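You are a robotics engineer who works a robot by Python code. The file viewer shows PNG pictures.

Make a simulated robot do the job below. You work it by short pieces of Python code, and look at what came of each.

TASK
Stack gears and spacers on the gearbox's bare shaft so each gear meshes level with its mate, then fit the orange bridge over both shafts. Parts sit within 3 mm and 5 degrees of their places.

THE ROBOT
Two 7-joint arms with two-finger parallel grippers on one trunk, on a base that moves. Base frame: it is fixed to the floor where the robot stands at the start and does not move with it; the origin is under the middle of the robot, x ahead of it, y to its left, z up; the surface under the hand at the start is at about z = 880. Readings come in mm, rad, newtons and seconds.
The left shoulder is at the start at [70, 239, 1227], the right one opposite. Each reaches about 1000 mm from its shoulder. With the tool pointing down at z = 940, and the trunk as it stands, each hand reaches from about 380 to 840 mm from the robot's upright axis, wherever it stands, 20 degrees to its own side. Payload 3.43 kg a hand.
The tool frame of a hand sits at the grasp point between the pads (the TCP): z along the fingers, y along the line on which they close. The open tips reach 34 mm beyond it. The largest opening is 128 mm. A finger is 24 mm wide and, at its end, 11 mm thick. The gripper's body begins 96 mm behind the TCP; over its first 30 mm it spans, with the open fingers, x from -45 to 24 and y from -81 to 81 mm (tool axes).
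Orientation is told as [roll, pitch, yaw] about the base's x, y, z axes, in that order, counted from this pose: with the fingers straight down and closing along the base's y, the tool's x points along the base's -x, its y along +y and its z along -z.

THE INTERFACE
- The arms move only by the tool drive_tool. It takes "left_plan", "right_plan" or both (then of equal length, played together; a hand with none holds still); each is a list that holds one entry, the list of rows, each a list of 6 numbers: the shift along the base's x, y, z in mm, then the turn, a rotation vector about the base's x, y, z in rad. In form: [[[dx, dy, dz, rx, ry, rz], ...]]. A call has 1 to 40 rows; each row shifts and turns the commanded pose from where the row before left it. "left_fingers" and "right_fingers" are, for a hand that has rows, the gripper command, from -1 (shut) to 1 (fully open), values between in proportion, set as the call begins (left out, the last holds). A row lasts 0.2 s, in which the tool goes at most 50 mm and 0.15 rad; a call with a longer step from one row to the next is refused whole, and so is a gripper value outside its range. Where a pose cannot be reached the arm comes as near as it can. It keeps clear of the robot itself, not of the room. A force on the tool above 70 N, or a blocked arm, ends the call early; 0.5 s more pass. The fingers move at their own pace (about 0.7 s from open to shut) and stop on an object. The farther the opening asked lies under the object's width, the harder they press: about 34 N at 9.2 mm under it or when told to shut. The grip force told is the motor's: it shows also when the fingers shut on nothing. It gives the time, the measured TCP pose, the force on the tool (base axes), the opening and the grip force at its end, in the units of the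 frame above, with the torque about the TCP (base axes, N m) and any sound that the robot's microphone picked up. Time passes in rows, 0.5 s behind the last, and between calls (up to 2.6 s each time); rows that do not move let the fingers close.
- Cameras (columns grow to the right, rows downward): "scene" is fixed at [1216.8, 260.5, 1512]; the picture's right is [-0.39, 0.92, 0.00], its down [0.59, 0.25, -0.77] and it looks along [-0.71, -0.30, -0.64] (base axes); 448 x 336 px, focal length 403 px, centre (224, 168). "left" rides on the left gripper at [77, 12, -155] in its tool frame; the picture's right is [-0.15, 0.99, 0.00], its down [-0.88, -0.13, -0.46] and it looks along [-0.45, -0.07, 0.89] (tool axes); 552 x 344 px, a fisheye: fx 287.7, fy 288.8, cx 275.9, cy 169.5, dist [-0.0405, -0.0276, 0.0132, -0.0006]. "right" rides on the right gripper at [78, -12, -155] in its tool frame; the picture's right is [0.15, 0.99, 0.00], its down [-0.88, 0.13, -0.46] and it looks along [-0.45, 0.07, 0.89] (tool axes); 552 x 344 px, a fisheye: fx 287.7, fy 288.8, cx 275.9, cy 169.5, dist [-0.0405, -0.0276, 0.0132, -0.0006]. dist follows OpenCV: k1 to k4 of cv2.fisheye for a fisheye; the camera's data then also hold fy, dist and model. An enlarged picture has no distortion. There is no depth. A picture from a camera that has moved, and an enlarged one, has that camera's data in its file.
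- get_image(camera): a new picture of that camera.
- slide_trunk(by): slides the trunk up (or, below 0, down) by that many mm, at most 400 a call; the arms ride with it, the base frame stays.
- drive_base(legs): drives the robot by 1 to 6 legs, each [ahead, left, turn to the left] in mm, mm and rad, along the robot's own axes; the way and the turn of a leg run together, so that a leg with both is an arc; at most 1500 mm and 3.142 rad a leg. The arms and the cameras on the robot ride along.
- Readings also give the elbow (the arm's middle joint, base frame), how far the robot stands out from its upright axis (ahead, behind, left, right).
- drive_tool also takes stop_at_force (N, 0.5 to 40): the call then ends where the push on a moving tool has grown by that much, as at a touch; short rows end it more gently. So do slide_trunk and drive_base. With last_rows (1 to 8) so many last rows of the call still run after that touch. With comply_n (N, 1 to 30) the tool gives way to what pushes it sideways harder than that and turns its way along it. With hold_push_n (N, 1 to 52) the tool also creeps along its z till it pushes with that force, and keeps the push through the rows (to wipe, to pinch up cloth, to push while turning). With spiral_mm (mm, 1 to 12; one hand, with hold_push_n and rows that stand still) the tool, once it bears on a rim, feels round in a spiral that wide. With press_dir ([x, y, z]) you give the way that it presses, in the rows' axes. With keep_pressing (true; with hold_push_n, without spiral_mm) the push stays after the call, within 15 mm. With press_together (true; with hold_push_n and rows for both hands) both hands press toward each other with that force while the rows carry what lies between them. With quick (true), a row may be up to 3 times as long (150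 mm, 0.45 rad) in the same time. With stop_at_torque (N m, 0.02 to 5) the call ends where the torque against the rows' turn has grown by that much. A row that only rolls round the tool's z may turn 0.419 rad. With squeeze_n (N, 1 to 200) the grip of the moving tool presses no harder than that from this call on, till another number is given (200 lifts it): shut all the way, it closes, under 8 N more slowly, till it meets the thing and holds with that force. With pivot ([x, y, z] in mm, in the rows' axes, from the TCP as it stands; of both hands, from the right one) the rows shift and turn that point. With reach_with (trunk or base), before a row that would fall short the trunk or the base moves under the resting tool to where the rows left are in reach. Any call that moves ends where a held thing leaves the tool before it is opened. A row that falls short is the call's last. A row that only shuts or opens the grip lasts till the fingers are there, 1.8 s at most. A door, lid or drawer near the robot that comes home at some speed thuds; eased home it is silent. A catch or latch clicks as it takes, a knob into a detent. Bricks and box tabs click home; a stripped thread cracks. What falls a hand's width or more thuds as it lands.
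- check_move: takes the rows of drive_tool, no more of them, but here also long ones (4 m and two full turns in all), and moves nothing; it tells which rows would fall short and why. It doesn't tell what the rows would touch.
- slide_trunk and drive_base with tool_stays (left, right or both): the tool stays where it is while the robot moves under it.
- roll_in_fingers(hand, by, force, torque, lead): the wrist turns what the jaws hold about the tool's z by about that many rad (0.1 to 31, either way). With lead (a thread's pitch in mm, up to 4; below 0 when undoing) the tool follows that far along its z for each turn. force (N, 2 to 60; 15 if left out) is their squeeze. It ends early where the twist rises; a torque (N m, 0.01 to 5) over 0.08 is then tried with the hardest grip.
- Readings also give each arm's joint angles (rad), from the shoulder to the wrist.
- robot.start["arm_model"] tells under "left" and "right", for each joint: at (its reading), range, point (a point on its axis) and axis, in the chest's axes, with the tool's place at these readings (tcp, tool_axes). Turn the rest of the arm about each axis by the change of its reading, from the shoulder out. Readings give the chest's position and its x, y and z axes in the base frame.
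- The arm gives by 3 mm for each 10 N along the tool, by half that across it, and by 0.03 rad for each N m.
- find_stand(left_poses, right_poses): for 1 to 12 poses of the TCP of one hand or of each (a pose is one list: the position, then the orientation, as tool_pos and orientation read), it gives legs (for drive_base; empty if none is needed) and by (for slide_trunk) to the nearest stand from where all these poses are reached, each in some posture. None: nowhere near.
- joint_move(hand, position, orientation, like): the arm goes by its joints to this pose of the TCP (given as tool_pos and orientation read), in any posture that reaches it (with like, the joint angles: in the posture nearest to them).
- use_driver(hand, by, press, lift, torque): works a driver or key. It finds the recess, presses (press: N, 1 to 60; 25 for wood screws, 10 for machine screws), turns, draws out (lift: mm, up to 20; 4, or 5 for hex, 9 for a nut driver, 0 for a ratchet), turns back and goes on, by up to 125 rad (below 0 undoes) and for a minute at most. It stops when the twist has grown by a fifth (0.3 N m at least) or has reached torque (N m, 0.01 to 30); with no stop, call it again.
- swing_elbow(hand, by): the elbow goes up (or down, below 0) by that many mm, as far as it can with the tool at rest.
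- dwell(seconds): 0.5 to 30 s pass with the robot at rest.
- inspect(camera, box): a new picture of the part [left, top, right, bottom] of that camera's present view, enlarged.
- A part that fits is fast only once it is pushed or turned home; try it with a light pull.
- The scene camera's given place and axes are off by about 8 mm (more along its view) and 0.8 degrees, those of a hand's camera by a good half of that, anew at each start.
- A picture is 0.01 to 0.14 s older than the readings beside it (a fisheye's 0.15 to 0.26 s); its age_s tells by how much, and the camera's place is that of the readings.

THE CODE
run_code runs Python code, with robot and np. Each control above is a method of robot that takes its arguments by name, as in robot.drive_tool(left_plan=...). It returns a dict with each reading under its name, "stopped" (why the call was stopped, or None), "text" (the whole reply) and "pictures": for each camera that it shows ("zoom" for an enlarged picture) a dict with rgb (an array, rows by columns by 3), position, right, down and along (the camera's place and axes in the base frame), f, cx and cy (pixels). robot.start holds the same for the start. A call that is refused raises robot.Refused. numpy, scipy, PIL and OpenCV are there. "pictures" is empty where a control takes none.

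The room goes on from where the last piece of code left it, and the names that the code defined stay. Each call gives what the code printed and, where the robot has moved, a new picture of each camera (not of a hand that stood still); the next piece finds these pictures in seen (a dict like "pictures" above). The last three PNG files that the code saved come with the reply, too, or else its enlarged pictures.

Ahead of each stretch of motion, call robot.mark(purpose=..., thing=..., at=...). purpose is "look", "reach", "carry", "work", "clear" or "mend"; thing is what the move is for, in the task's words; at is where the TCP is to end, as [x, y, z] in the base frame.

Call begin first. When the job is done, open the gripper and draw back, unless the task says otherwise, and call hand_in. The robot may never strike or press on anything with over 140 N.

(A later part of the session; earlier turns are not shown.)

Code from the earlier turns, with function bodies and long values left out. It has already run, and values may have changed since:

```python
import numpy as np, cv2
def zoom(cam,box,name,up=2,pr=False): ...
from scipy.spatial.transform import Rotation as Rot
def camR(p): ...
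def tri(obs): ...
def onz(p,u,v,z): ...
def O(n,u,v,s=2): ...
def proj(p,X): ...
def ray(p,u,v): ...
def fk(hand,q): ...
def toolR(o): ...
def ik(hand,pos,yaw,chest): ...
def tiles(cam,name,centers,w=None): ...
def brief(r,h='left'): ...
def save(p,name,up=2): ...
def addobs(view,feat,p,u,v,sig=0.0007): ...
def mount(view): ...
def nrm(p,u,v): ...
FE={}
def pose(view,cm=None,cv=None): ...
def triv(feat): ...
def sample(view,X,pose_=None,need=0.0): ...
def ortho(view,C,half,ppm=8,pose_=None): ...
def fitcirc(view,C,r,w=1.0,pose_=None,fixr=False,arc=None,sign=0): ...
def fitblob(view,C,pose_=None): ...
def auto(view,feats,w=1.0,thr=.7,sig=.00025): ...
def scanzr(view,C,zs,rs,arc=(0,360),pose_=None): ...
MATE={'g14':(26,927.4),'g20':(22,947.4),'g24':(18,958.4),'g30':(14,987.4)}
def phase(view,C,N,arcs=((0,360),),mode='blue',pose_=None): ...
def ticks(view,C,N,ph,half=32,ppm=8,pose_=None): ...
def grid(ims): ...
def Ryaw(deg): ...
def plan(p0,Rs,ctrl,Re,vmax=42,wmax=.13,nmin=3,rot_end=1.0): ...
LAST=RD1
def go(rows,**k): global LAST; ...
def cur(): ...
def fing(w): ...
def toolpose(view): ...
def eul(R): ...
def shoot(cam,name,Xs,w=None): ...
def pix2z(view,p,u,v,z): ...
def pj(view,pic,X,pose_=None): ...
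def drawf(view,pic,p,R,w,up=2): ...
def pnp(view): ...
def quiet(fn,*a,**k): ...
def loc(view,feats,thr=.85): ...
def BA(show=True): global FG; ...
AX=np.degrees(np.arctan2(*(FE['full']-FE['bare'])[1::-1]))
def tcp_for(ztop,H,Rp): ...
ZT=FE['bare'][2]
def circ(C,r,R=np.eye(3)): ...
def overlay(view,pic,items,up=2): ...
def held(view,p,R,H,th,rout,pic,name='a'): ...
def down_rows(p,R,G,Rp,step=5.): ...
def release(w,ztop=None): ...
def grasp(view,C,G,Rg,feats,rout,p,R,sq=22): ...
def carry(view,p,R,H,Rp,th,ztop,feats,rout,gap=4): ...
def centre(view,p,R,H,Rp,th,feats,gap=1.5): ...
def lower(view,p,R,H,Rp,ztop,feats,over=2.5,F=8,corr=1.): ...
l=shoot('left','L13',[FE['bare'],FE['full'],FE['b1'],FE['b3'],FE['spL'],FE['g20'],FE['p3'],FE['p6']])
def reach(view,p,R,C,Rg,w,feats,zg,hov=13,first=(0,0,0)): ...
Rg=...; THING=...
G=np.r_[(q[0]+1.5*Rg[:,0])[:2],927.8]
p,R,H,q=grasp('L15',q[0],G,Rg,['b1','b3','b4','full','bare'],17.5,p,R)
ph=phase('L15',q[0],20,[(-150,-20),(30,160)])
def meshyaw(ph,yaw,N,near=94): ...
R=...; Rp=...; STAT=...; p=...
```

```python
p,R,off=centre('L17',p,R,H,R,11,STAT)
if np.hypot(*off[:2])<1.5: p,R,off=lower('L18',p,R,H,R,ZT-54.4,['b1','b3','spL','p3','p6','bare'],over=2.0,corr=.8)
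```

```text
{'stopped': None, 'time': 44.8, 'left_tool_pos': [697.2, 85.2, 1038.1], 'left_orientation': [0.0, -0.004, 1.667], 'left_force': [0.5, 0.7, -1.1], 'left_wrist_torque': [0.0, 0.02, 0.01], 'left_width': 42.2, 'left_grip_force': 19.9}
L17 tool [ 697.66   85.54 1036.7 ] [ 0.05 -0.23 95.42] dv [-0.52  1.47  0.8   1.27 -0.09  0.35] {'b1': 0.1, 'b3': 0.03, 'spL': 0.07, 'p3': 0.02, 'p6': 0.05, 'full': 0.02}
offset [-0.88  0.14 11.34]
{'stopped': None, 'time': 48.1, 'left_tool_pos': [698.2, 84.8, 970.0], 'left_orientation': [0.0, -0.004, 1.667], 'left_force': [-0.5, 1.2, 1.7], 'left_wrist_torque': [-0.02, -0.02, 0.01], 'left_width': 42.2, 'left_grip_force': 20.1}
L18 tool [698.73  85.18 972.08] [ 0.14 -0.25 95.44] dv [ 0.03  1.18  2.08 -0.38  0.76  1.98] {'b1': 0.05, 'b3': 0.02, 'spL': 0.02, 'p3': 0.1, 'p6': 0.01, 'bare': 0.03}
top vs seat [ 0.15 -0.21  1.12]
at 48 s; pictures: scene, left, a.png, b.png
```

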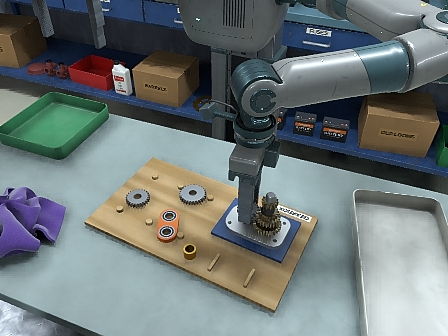

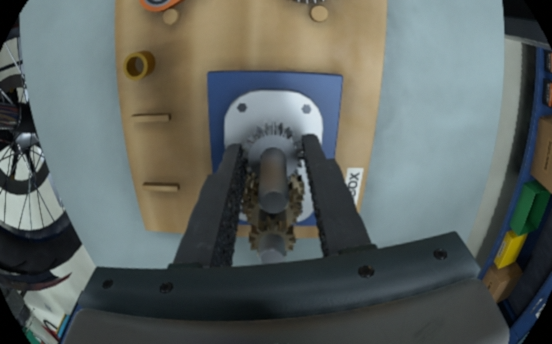

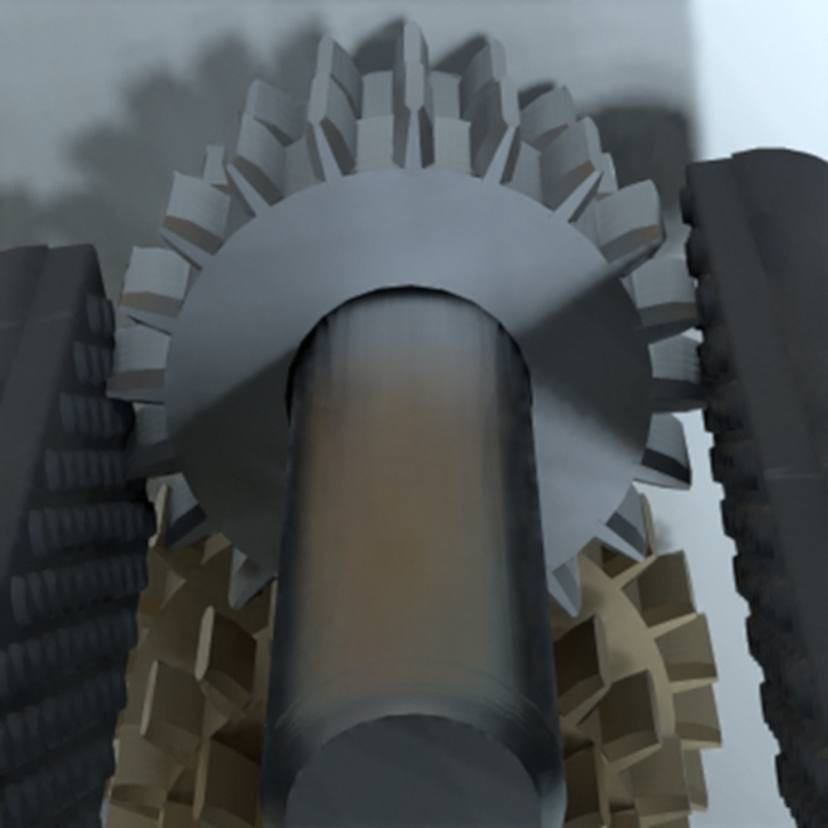

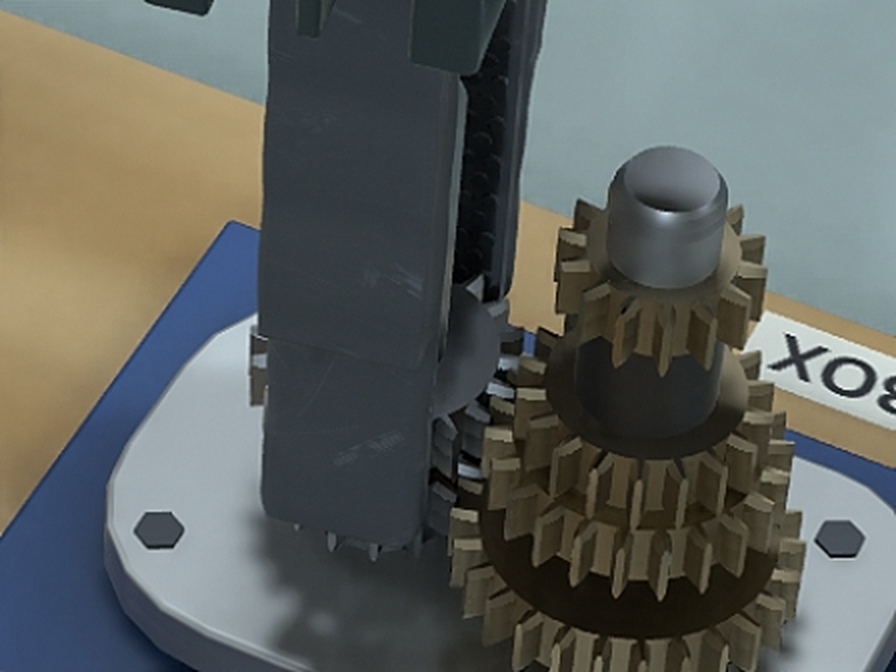

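```python
release(52,ZT+34+12)
l=shoot('left','L19',[FE['bare'],FE['full'],FE['b1'],FE['b3'],FE['spL'],FE['p3'],FE['p6']])
p,R=loc('L19',['b1','b3','p3','p6','bare','full','spL'],thr=.7)
s=shoot('scene','S19',[FE['bare']+[0,10,-55],FE['g24']]);save(s[0],'b')
a_=scanzr('S19',FE['bare'],np.arange(940,956,.2),np.arange(17,18.1,.1),(-90,60));print('seated',a_,'mate',scanzr('S19',FE['full'],np.arange(940,956,.2),np.arange(19,20.1,.1),(-60,100)))
q=fitcirc('S19',FE['g24'],8.75,1.5);print(q,FE['g24'],phase('S19',q[0],24),[phase('S19',np.r_[FE['full'][:2],z-.65],N,[(-60,100)],'lum') for N,z in MATE.values()])
if q[2]>.8 and abs(a_[0][1]-946.6)<1.5:
    THING='24-tooth gear';Rg=Ryaw(107.87)
    p,R,q=reach('L20',p,R,q[0],Rg,64,['p1','p4','p5','g30','br1','br2'],927.8,first=(3,-40,12))
```

```text
{'stopped': None, 'time': 48.9, 'left_tool_pos': [699.4, 85.9, 969.1], 'left_orientation': [0.0, -0.004, 1.667], 'left_force': [-0.5, 0.7, -0.8], 'left_mean force': [0.02, 0.18, 0.74], 'left_wrist_torque': [0.02, -0.01, 0.0], 'left_width': 52.3, 'left_grip_force': 0.1, 'right_mean force': [0.18, 0.05, -0.15]}
{'stopped': None, 'time': 49.9, 'left_tool_pos': [697.8, 86.3, 1047.1], 'left_orientation': [0.0, -0.002, 1.667], 'left_force': [0.7, 0.5, -0.7], 'left_wrist_torque': [0.02, 0.0, 0.0], 'left_width': 52.3, 'left_grip_force': 0.0}
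L19 tool [ 698.63   86.04 1042.49] [-0.03 -0.18 95.5 ] dv [-0.68  0.49 -2.86  0.42 -0.87 -0.32] {'b1': 0.08, 'b3': 0.02, 'p3': 0.08, 'p6': 0.02, 'bare': 0.02, 'full': 0.13, 'spL': 0.1}
seated [[2.98, 946.4, 17.8], [1.53, 944.0, 17.7], [1.37, 941.8, 17.8]] mate [[2.28, 946.6, 19.4], [1.51, 951.0, 19.4], [1.31, 949.6, 19.7]]
(array([ 725.17, -155.03,  902.45]), np.float64(8.763847473884843), np.float64(1.0)) [ 725.21 -154.97  902.45] (-4.58, 0.57) [(2.05, 0.17), (-2.08, 0.05), (-4.14, 0.1), (-3.48, 0.38)]
every row is in reach
{'stopped': None, 'time': 52.6, 'left_tool_pos': [725.6, -159.3, 946.3], 'left_orientation': [0.004, 0.003, 1.874], 'left_force': [-0.4, 0.1, -0.2], 'left_wrist_torque': [-0.02, 0.0, 0.03], 'left_width': 63.9, 'left_grip_force': 0.0}
L20 tool [ 724.75 -158.91  946.48] [  0.14   0.13 107.35] dv [-0.    2.13  0.17  0.58  0.3   1.57] {'p1': 0.02, 'br1': 0.05}
(array([ 725.01, -154.97,  902.45]), np.float64(8.773902048702382), np.float64(1.0)) [ 725.17 -155.03  902.45] in tool [-3.78 -1.53 44.02]
at 53 s; pictures: scene, left, b.png, a.png
```

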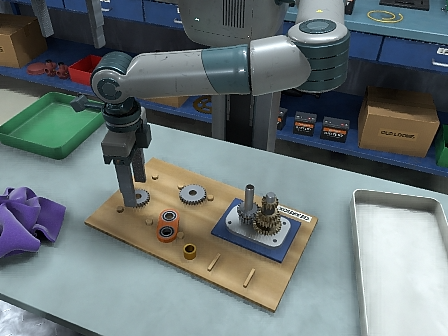

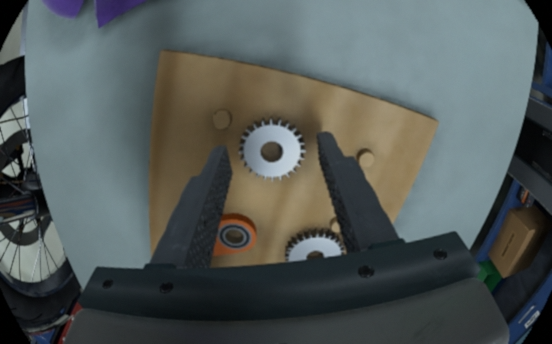

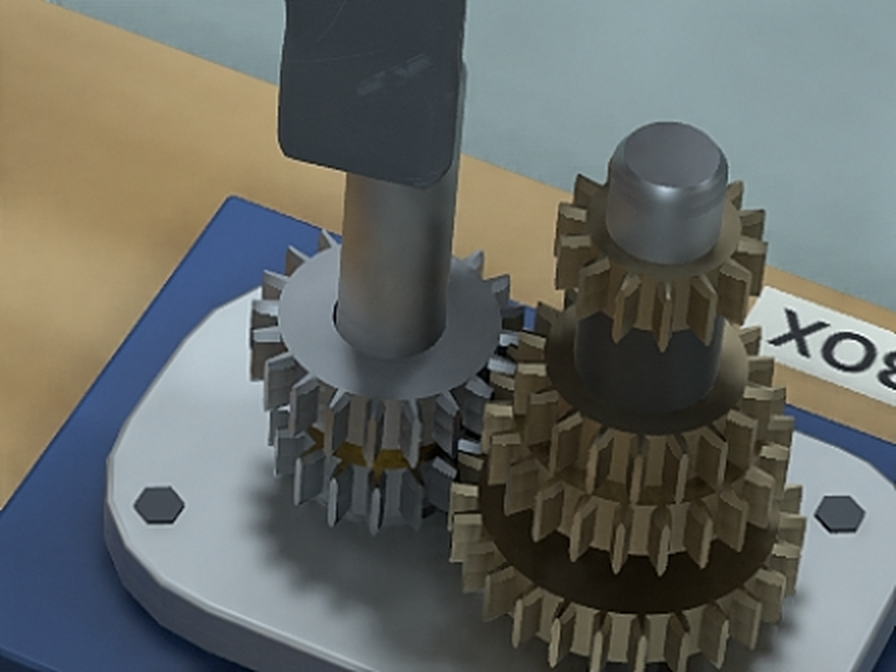

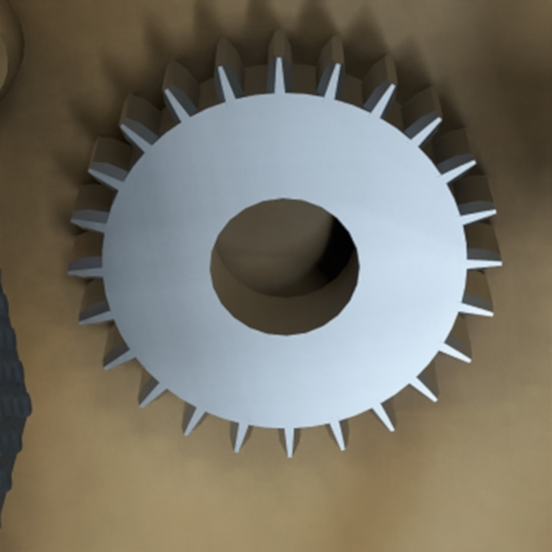

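```python
p,R=loc('L20',['p1','p4','g24','br1'],thr=.6);print(R.T@(FE['g24']-p))
s=shoot('scene','S20',[FE['bare']+[0,25,-45]])
print([phase('S20',np.r_[FE['full'][:2],z-.65],N,[(-60,100)],'lum') for N,z in MATE.values()])
save(grid([ticks('S20',np.r_[FE['full'][:2],z-.65],N,-4.1) for N,z in MATE.values()]),'a',1)
```

```text
L20 tool [ 724.9  -158.94  946.65] [  0.17   0.14 107.38] dv [0.26 2.17 0.37 0.12 0.72 2.11] {'p1': 0.02, 'br1': 0.12, 'p4': 0.02, 'g24': 0.08}
[-3.81 -1.62 44.18]
[(-0.88, 0.04), (-2.99, 0.22), (-3.55, 0.27), (-3.74, 0.42)]
at 53 s; pictures: a.png
```

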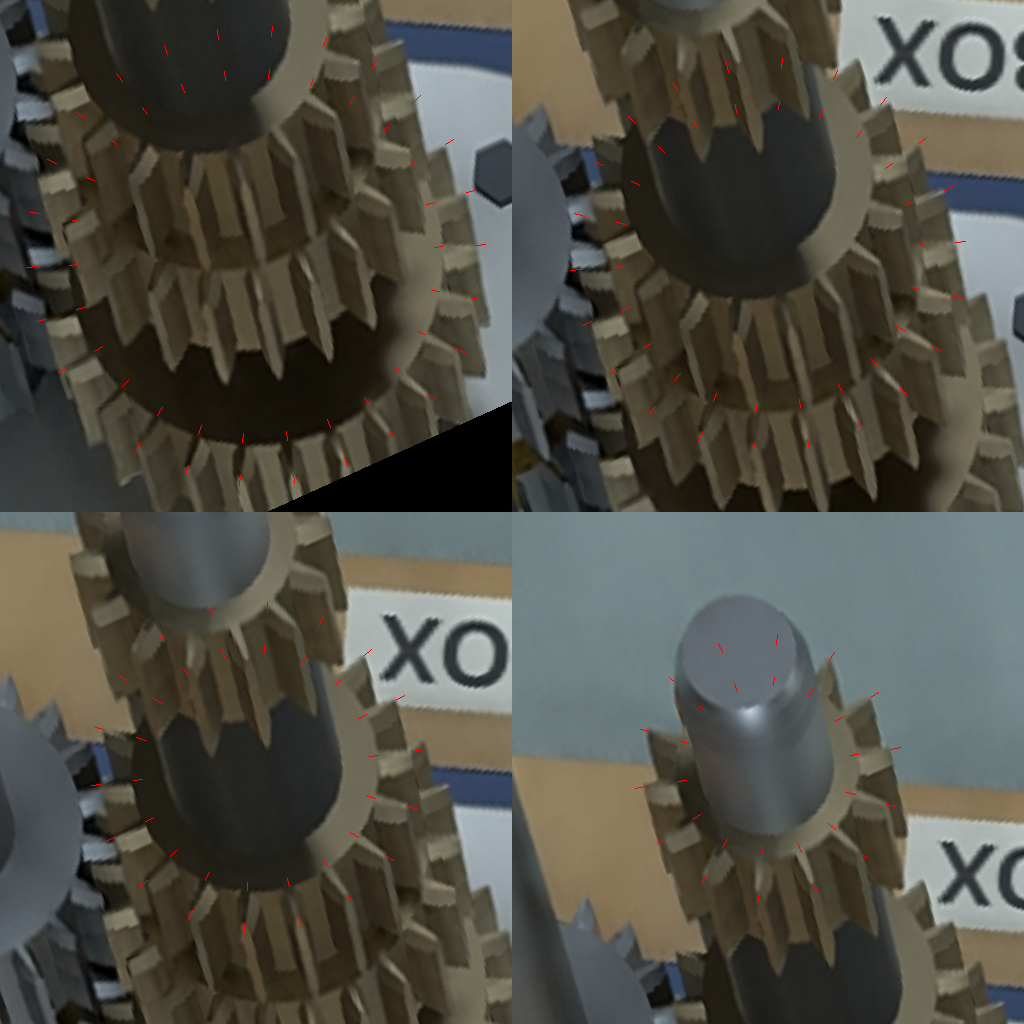

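```python
def yawonly(R,deg): return Rot.from_rotvec([0,0,np.radians(deg-eul(R)[2])]).as_matrix()@R
G=np.r_[(FE['g24']+1.2*Rg[:,0])[:2],927.8]
p,R,H,q=grasp('L21',FE['g24'],G,yawonly(R,107.87),['p1','p4','br1','p2'],21.5,p,R)
ph=phase('L21',q[0],24,[(-140,-5),(40,175)]);print(ph,eul(R))
if 47<LAST['left_width']<52 and q[2]>.8:
    y=meshyaw(ph[0],eul(R)[2],24);print('place yaw',y)
    Rp=yawonly(R,y)
    p,R,C=carry('L22',p,R,H,Rp,11,ZT-43.4,STAT,21.5,gap=6);print(phase('L22',C,24,[(-150,-20),(30,160)]))
```

```text
{'stopped': None, 'time': 54.4, 'left_tool_pos': [725.1, -155.9, 925.6], 'left_orientation': [0.0, 0.0, 1.89], 'left_force': [-1.4, -2.2, 4.1], 'left_wrist_torque': [0.05, -0.09, 0.01], 'left_width': 64.2, 'left_grip_force': 0.1}
{'stopped': None, 'time': 55.5, 'left_tool_pos': [726.0, -155.9, 926.3], 'left_orientation': [0.0, 0.0, 1.891], 'left_force': [-2.2, -0.6, 4.9], 'left_mean force': [-0.13, -0.48, 4.81], 'left_wrist_torque': [0.04, -0.06, 0.06], 'left_width': 50.1, 'left_grip_force': 20.3, 'right_mean force': [-0.09, 0.01, -0.11]}
L21 tool [ 725.74 -155.41  926.22] [  0.01   0.01 108.33] dv [-0.76  1.23  1.33  0.73  0.38 -0.02] {'p1': 0.01}
(array([ 725.6 , -154.96,  902.45]), np.float64(8.769539840655325), np.float64(1.0)) (array([ 725.58, -154.97,  902.45]), np.float64(21.465077466335362), np.float64(0.8555555555555555)) in tool [-0.48 -0.01 23.77]
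(-4.73, 0.5) [  0.01   0.01 108.33]
place yaw 94.04443064038038
{'stopped': None, 'time': 59.0, 'left_tool_pos': [699.1, 87.3, 1040.3], 'left_orientation': [-0.001, 0.002, 1.635], 'left_force': [0.5, -0.2, -0.9], 'left_wrist_torque': [0.04, -0.02, 0.02], 'left_width': 50.2, 'left_grip_force': 20.0}
L22 tool [ 698.17   87.08 1040.77] [-0.    0.18 93.78] dv [ 0.18  1.93  1.09  1.52 -2.    2.32] {'b1': 0.06, 'b3': 0.03, 'spL': 0.03, 'p3': 0.14, 'p6': 0.07, 'full': 0.03}
expected top [ 698.16   87.49 1017.  ] bore (array([ 698.16,   87.47, 1017.  ]), np.float64(8.771666000561517), np.float64(0.8166666666666667)) outer (array([ 698.16,   87.45, 1017.  ]), np.float64(21.406556874742673), np.float64(0.7333333333333333))
offset to shaft [-0.34  1.37 16.02]
(-4.74, 0.23)
at 59 s; pictures: scene, left, g.png, a.png
```

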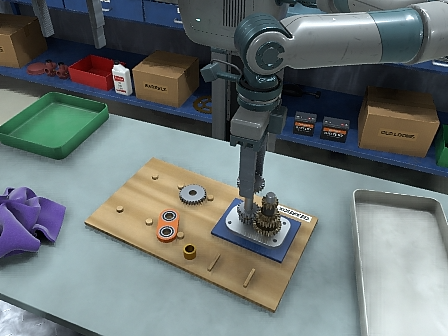

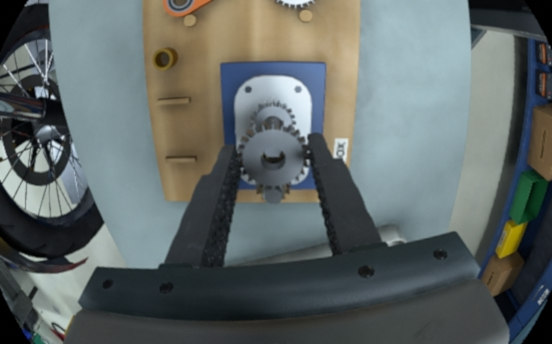

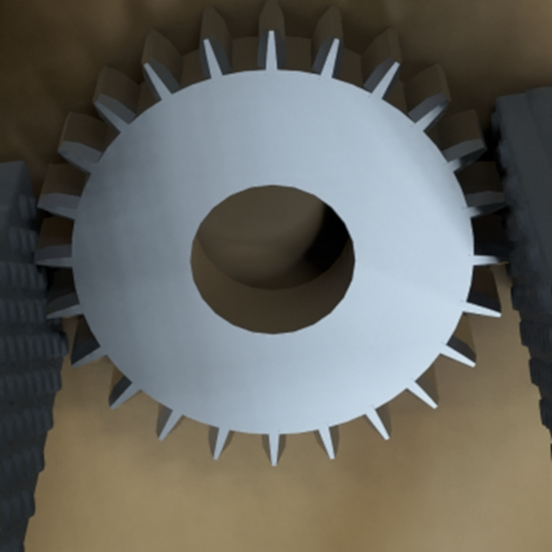

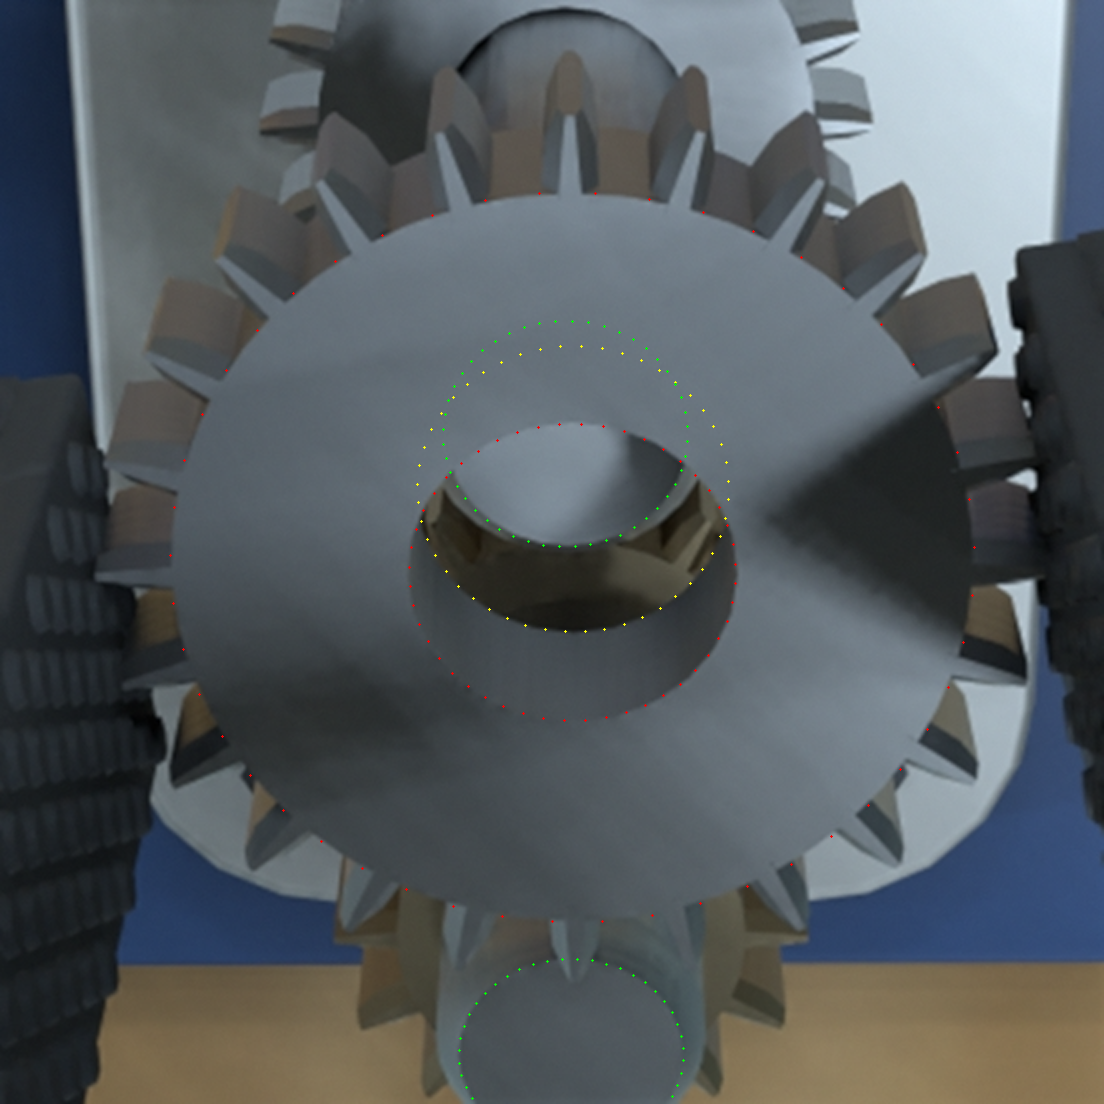

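```python
p,R,off=lower('L23',p,R,H,R,ZT-43.4,['b1','b3','spL','p3','p6','bare'],over=2.0,corr=.7)
```

```text
{'stopped': None, 'time': 62.3, 'left_tool_pos': [700.6, 85.9, 982.0], 'left_orientation': [0.002, 0.001, 1.635], 'left_force': [-4.0, 2.0, 2.7], 'left_wrist_torque': [0.11, 0.1, -0.01], 'left_width': 50.2, 'left_grip_force': 19.4}
L23 tool [698.94  85.18 981.51] [ 0.11  0.1  93.8 ] dv [-0.02  1.15  1.27  0.25  1.27  0.4 ] {'b3': 0.14, 'spL': 0.06, 'p3': 0.07, 'p6': 0.03, 'bare': 0.02}
top vs seat [ 0.37 -0.5   0.17]
at 62 s; pictures: scene, left, a.png, b.png
```

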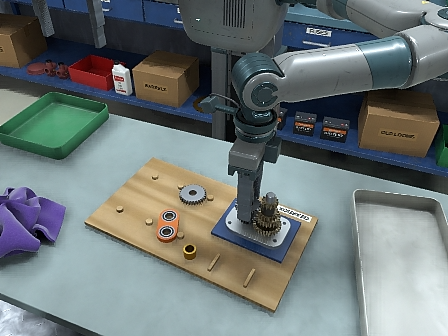

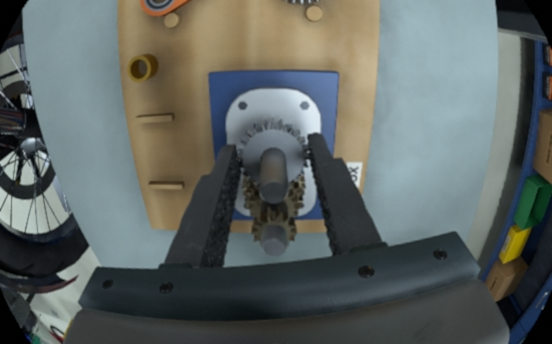

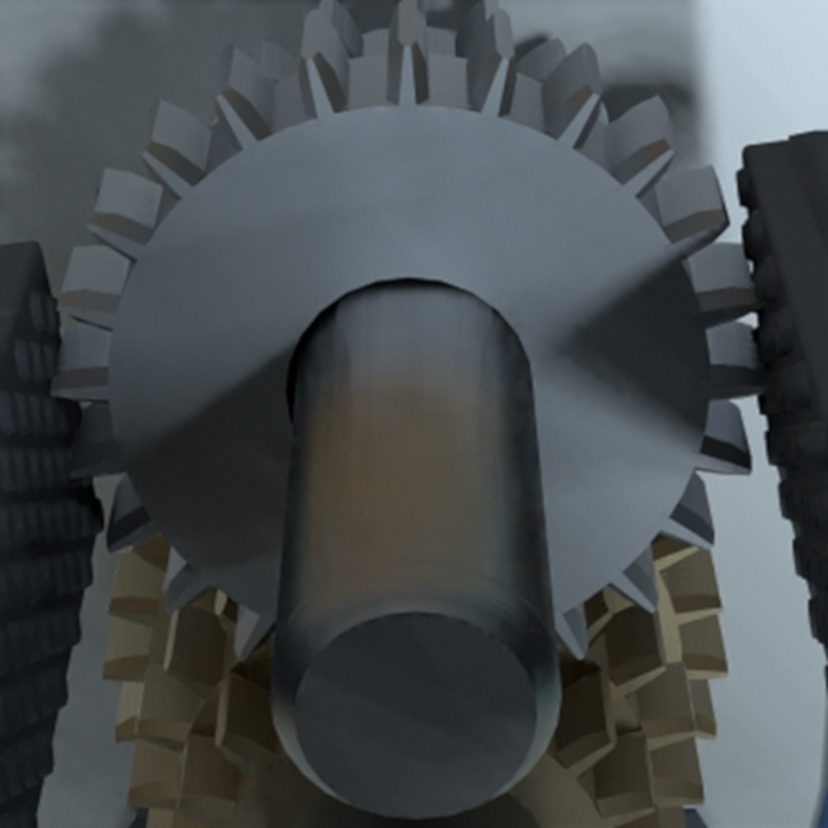

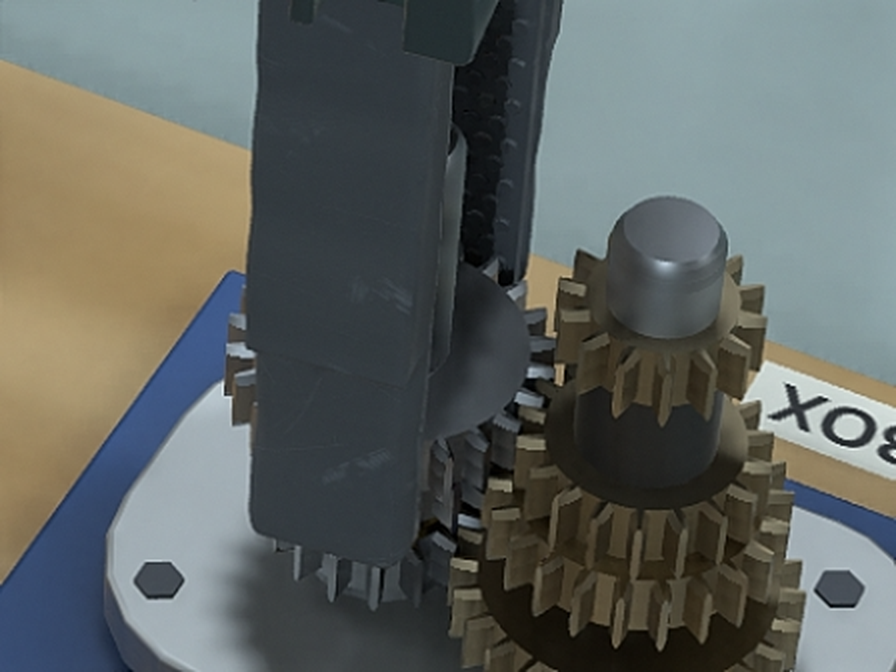

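```python
release(60,ZT+34+13)
l=shoot('left','L24',[FE['bare'],FE['full'],FE['b1'],FE['b3'],FE['spL'],FE['p3'],FE['p6']])
p,R=loc('L24',['b1','b3','p3','p6','bare','full'],thr=.7)
s=shoot('scene','S24',[FE['bare']+[0,10,-50]]);save(s[0],'b')
a_=scanzr('S24',FE['bare'],np.arange(951,966,.2),np.arange(21,22.1,.1),(-90,60));print('seated',a_,'mate',scanzr('S24',FE['full'],np.arange(951,966,.2),np.arange(15,16.1,.1),(-60,100)))
q=fitcirc('L24',FE['spL'],8.75,1.5);print(q,FE['spL'])
if q[2]>.8 and abs(a_[0][1]-957.6)<1.5 and p[2]>ZT+38:
    THING='long spacer';Rg=Ryaw(93)
    p,R,q=reach('L25',p,R,q[0],Rg,42,['p3','p6','p5','g30','br1','br2','b3'],931,first=(32,-20,12))
```

```text
{'stopped': None, 'time': 64.1, 'left_tool_pos': [700.9, 85.7, 982.0], 'left_orientation': [0.002, 0.003, 1.635], 'left_force': [0.2, 0.3, -0.1], 'left_mean force': [-0.38, 0.16, 0.18], 'left_wrist_torque': [0.03, 0.01, -0.01], 'left_width': 60.1, 'left_grip_force': 0.0, 'right_mean force': [0.13, -0.12, -0.39]}
{'stopped': None, 'time': 65.3, 'left_tool_pos': [699.7, 87.1, 1045.8], 'left_orientation': [0.002, 0.003, 1.637], 'left_force': [1.5, -0.3, 0.7], 'left_wrist_torque': [0.01, 0.02, -0.01], 'left_width': 60.1, 'left_grip_force': 0.1}
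L24 tool [ 699.16   85.98 1044.55] [ 0.06  0.22 93.84] dv [-0.2   1.35  0.95  0.45  0.25  0.99] {'b1': 0.03, 'b3': 0.14, 'p3': 0.06, 'p6': 0.03, 'bare': 0.03, 'full': 0.05}
seated [[2.39, 957.4, 21.8], [1.26, 951.6, 21.5], [1.22, 953.4, 21.5]] mate [[2.56, 957.6, 15.4], [1.14, 953.2, 15.6], [0.87, 963.2, 15.8]]
(array([808.94,  13.58, 909.45]), np.float64(8.761847643399742), np.float64(1.0)) [808.9   13.53 909.45]
every row is in reach
{'stopped': None, 'time': 67.4, 'left_tool_pos': [808.1, 12.3, 947.2], 'left_orientation': [0.001, 0.0, 1.626], 'left_force': [-0.5, 0.2, 0.3], 'left_wrist_torque': [0.02, -0.04, -0.01], 'left_width': 41.9, 'left_grip_force': 0.1}
L25 tool [808.1   11.77 947.21] [-0.   -0.03 93.28] dv [-0.26  0.51 -0.04  1.    0.77 -0.51] {'p3': 0.03, 'p6': 0.03, 'g30': 0.05, 'br1': 0.02, 'br2': 0.02, 'b3': 0.08}
(array([808.95,  13.66, 909.45]), np.float64(8.804825080782495), np.float64(1.0)) [808.94  13.58 909.45] in tool [-1.82 -0.96 37.76]
at 67 s; pictures: scene, left, b.png, a.png
```

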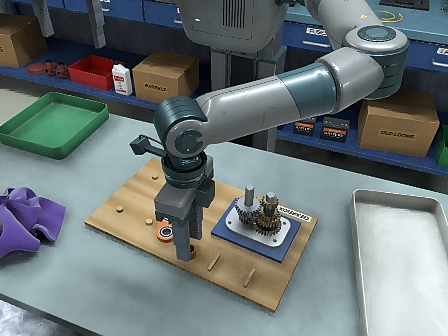

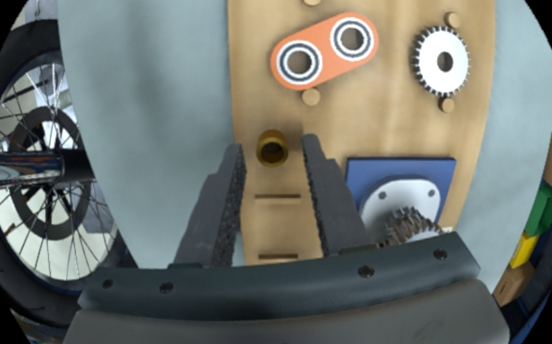

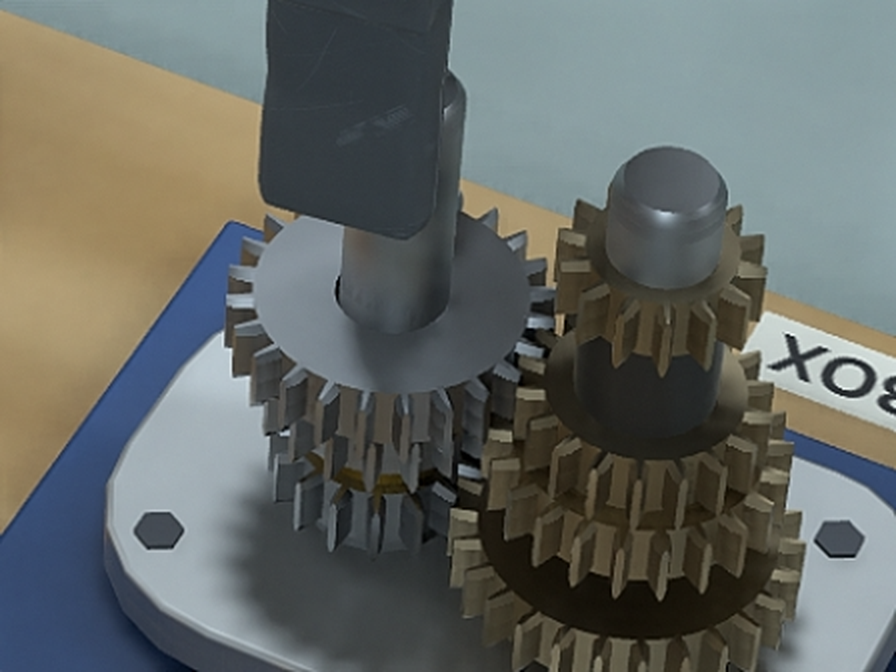

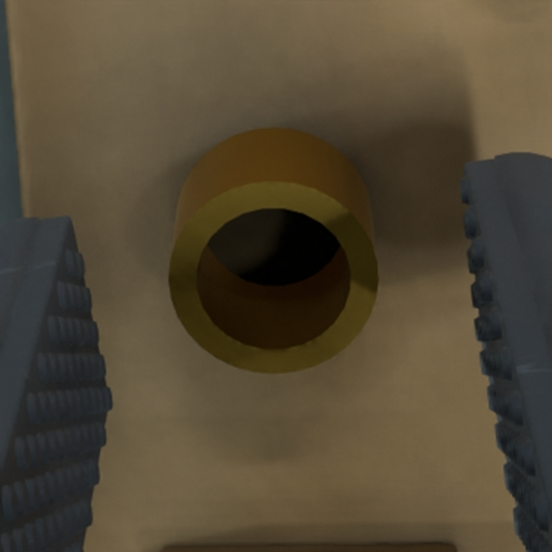

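```python
G=np.r_[(q[0]+1.2*Rg[:,0])[:2],930.5]
p,R,H,q=grasp('L26',q[0],G,R,['p3','p6','g30','br1','br2','b3'],12,p,R)
STAT=['b1','b3','p3','p6','full']
if 20<LAST['left_width']<26 and q[2]>.7:
    p,R,C=carry('L27',p,R,H,R,18,ZT-25.4,STAT,12,gap=6)
```

```text
{'stopped': None, 'time': 68.5, 'left_tool_pos': [809.1, 12.8, 929.7], 'left_orientation': [0.001, 0.0, 1.626], 'left_force': [-0.3, 0.6, 0.7], 'left_wrist_torque': [-0.03, -0.02, -0.02], 'left_width': 41.9, 'left_grip_force': 0.1}
{'stopped': None, 'time': 69.7, 'left_tool_pos': [809.3, 12.8, 929.6], 'left_orientation': [0.003, -0.002, 1.626], 'left_force': [0.8, 0.3, -0.2], 'left_mean force': [-0.15, 0.08, -0.02], 'left_wrist_torque': [-0.01, -0.01, -0.01], 'left_width': 23.2, 'left_grip_force': 19.6, 'right_mean force': [0.13, 0.15, -0.19]}
L26 tool [809.57  12.01 930.17] [ 0.11 -0.08 93.29] dv [-0.65  0.82  0.37  1.7  -0.13  0.84] {'p3': 0.02, 'p6': 0.05, 'g30': 0.04, 'br1': 0.04, 'br2': 0.01, 'b3': 0.06}
(array([809.48,  13.76, 909.45]), np.float64(8.774095227648093), np.float64(1.0)) (array([809.48,  13.74, 909.45]), np.float64(11.950240104648751), np.float64(0.8333333333333334)) in tool [-1.72 -0.05 20.72]
{'stopped': None, 'time': 71.8, 'left_tool_pos': [701.4, 84.0, 1048.4], 'left_orientation': [0.003, -0.002, 1.627], 'left_force': [0.1, -0.6, 0.1], 'left_wrist_torque': [0.0, 0.0, 0.0], 'left_width': 23.2, 'left_grip_force': 19.4}
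L27 tool [ 701.09   83.14 1048.46] [ 0.14 -0.04 93.3 ] dv [0.54 0.17 0.63 0.7  1.07 0.53] {'b1': 0.07, 'b3': 0.06, 'p3': 0.09, 'p6': 0.03, 'full': 0.03}
expected top [ 700.98   84.87 1027.74] bore (array([ 700.96,   84.87, 1027.74]), np.float64(8.798074005910424), np.float64(0.9611111111111111)) outer (array([ 700.97,   84.86, 1027.74]), np.float64(11.961290202676231), np.float64(0.85))
offset to shaft [ 2.48 -1.24 26.76]
at 72 s; pictures: scene, left, g.png, a.png
```

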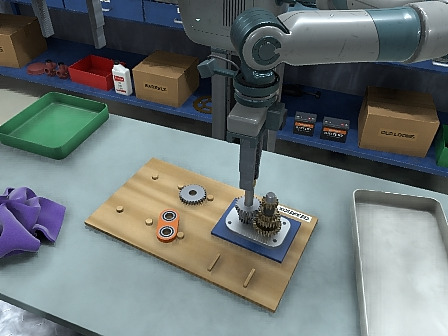

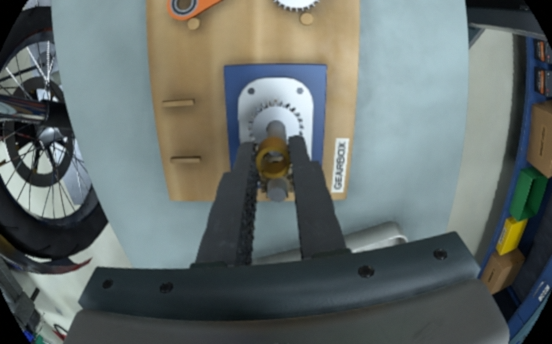

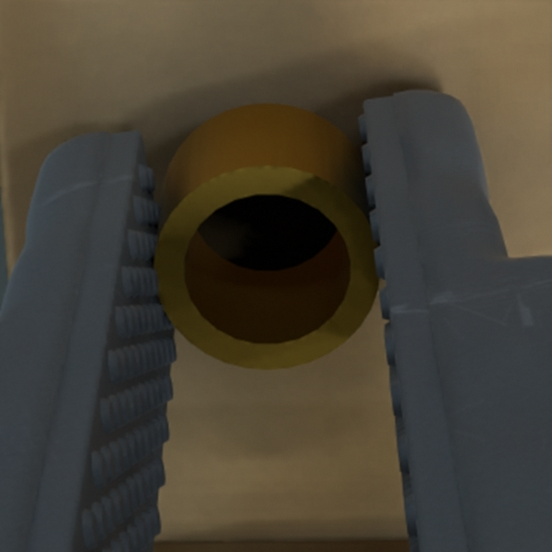

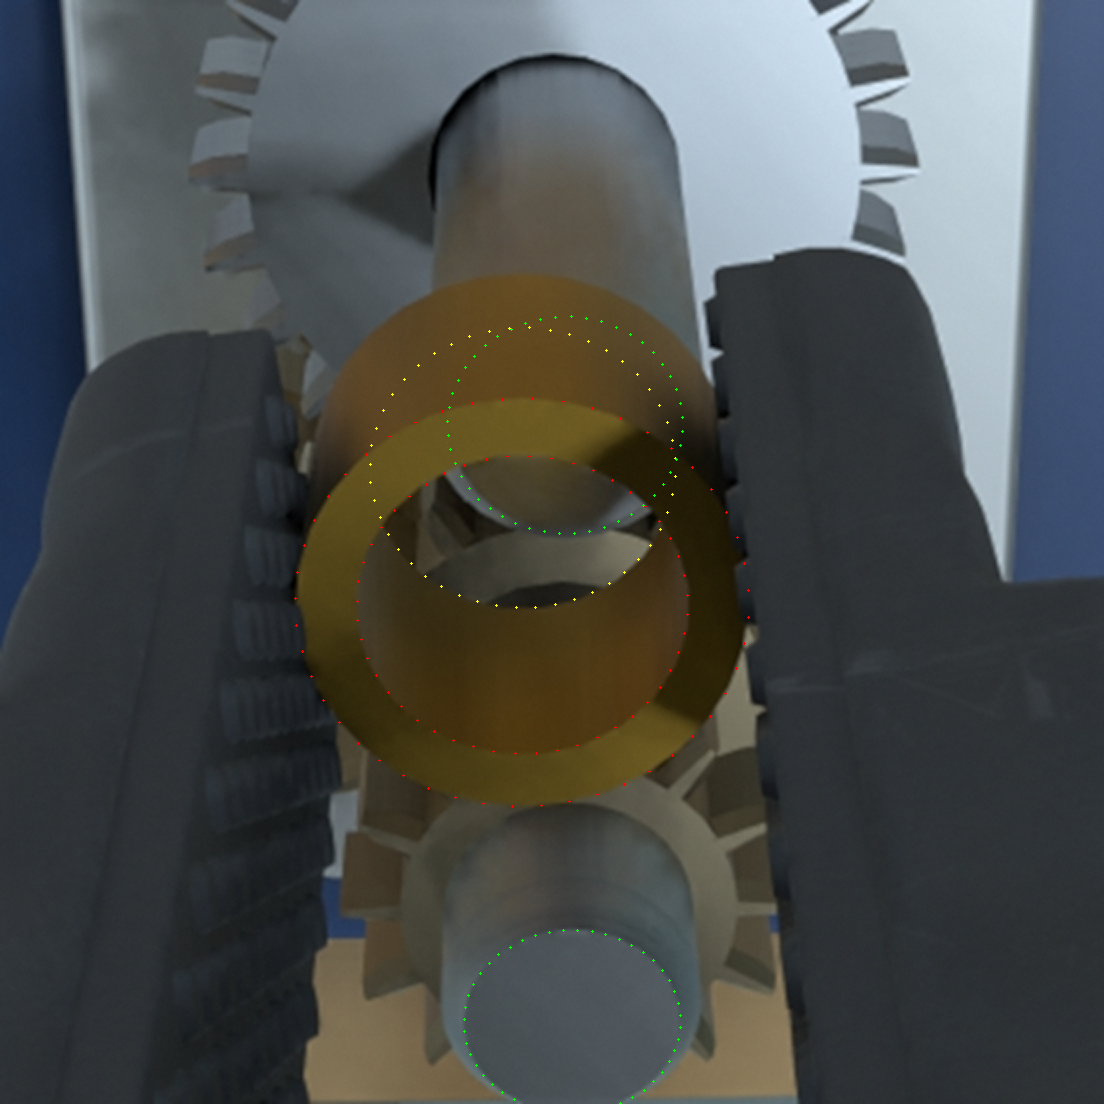

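```python
p,R,off=centre('L28',p,R,H,R,18,STAT,gap=3.5)
if np.hypot(*off[:2])<1.7 and off[2]>18: p,R,off=lower('L29',p,R,H,R,ZT-25.4,['b1','b3','p3','p6','bare','full'],over=2.0,corr=.8)
```

```text
{'stopped': None, 'time': 72.6, 'left_tool_pos': [697.5, 85.1, 1040.9], 'left_orientation': [0.003, 0.0, 1.626], 'left_force': [0.0, 0.5, -0.8], 'left_wrist_torque': [0.0, 0.0, -0.02], 'left_width': 23.2, 'left_grip_force': 19.5}
L28 tool [ 698.35   84.47 1043.46] [ 0.07  0.05 93.29] dv [ 0.3   1.13  3.34  0.17 -0.71  2.08] {'b1': 0.07, 'b3': 0.05, 'p3': 0.21, 'p6': 0.03, 'full': 0.06}
offset [-0.23  0.06 21.77]
{'stopped': None, 'time': 75.2, 'left_tool_pos': [698.6, 85.8, 996.5], 'left_orientation': [-0.001, -0.002, 1.627], 'left_force': [1.6, 0.1, 5.1], 'left_wrist_torque': [0.11, -0.09, 0.01], 'left_width': 23.2, 'left_grip_force': 19.4}
L29 tool [698.37  84.54 996.41] [ 0.03 -0.09 93.29] dv [ 0.52  1.02 -0.2  -0.37  2.12  0.14] {'b1': 0.01, 'b3': 0.11, 'p3': 0.1, 'p6': 0.04, 'bare': 0.14, 'full': 0.01}
top vs seat [-0.2   0.18  0.11]
at 75 s; pictures: scene, left, a.png, b.png
```

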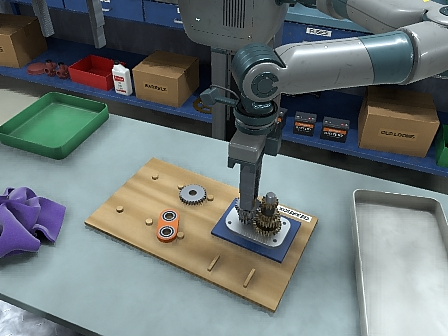

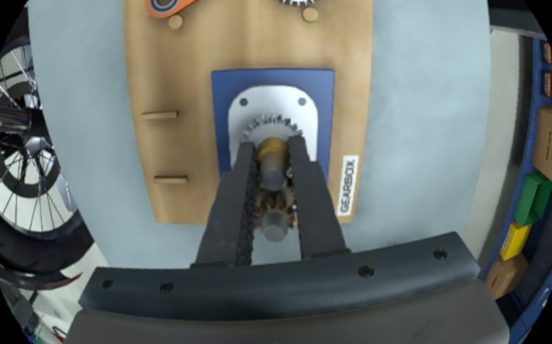

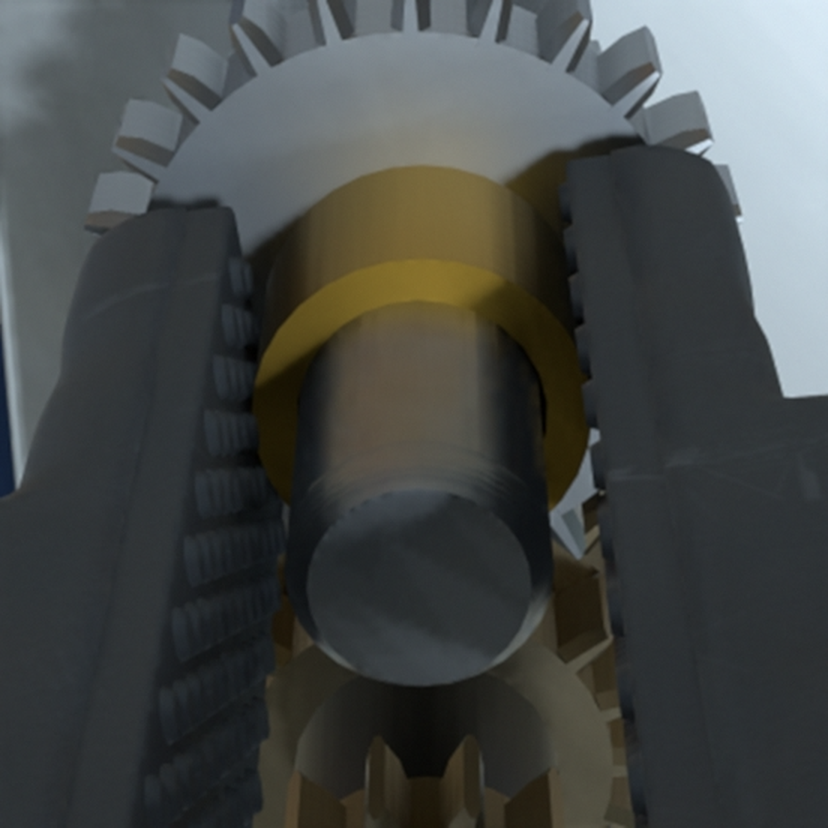

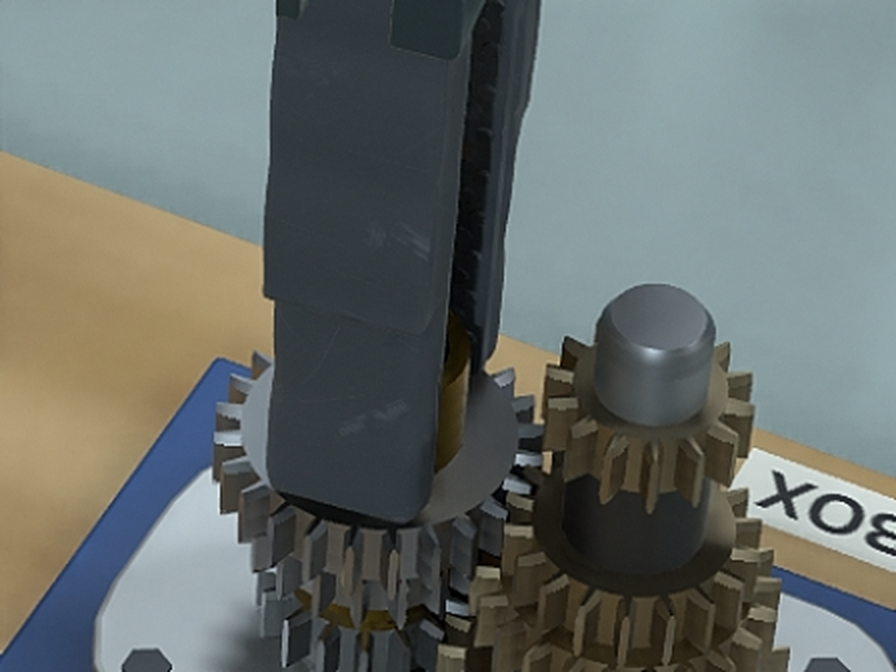

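```python
release(36,ZT+34+13)
l=shoot('left','L30',[FE['bare'],FE['full'],FE['b1'],FE['b3'],FE['p3'],FE['p6']])
p,R=loc('L30',['b1','b3','p3','p6','bare','full'],thr=.7)
s=shoot('scene','S30',[FE['bare']+[0,10,-40],FE['g30']]);save(s[0],'b')
q=fitcirc('S30',FE['g30'],8.75,1.5);print(q,FE['g30'],phase('S30',q[0],28))
if q[2]>.8 and p[2]>ZT+38:
    THING='largest gear';Rg=Ryaw(93.33)
    p,R,q=reach('L31',p,R,q[0],Rg,72,['p1','p2','p3','p4','p5','p6','br1','br2'],928.5,first=(-6,-45,12))
```

```text
{'stopped': None, 'time': 76.7, 'left_tool_pos': [699.1, 85.4, 996.4], 'left_orientation': [0.002, -0.004, 1.628], 'left_force': [0.0, -0.6, 0.8], 'left_mean force': [0.14, 0.43, 0.02], 'left_wrist_torque': [0.0, -0.02, -0.02], 'left_width': 36.1, 'left_grip_force': 0.1, 'right_mean force': [0.27, -0.1, 0.01]}
{'stopped': None, 'time': 77.7, 'left_tool_pos': [697.9, 84.8, 1044.5], 'left_orientation': [0.002, -0.004, 1.628], 'left_force': [0.3, -0.5, 0.3], 'left_wrist_torque': [-0.03, -0.02, 0.0], 'left_width': 36.1, 'left_grip_force': 0.1}
L30 tool [ 696.99   83.6  1041.9 ] [-0.01 -0.15 93.36] dv [-0.05  0.7   1.49  0.62 -0.7   1.97] {'b1': 0.05, 'b3': 0.07, 'p3': 0.14, 'p6': 0.02, 'full': 0.15, 'bare': 0.02}
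(array([666.41, -52.71, 902.46]), np.float64(8.75669623288745), np.float64(1.0)) [666.42 -52.6  902.46] (-3.15, 0.54)
every row is in reach
{'stopped': None, 'time': 80.0, 'left_tool_pos': [668.6, -50.6, 940.5], 'left_orientation': [0.0, -0.002, 1.621], 'left_force': [-0.3, 0.0, -1.0], 'left_wrist_torque': [0.01, 0.01, 0.0], 'left_width': 72.0, 'left_grip_force': 0.1}
L31 tool [667.93 -51.34 940.82] [ 0.04 -0.13 92.85] dv [ 0.03  0.86  0.95 -0.72 -0.53  1.28] {'p2': 0.03, 'p4': 0.03, 'p5': 0.08, 'br1': 0.04, 'br2': 0.02}
(array([666.48, -52.76, 902.46]), np.float64(8.75299883471876), np.float64(1.0)) [666.41 -52.71 902.46] in tool [ 1.43  1.49 38.36]
at 80 s; pictures: scene, left, b.png, a.png
```

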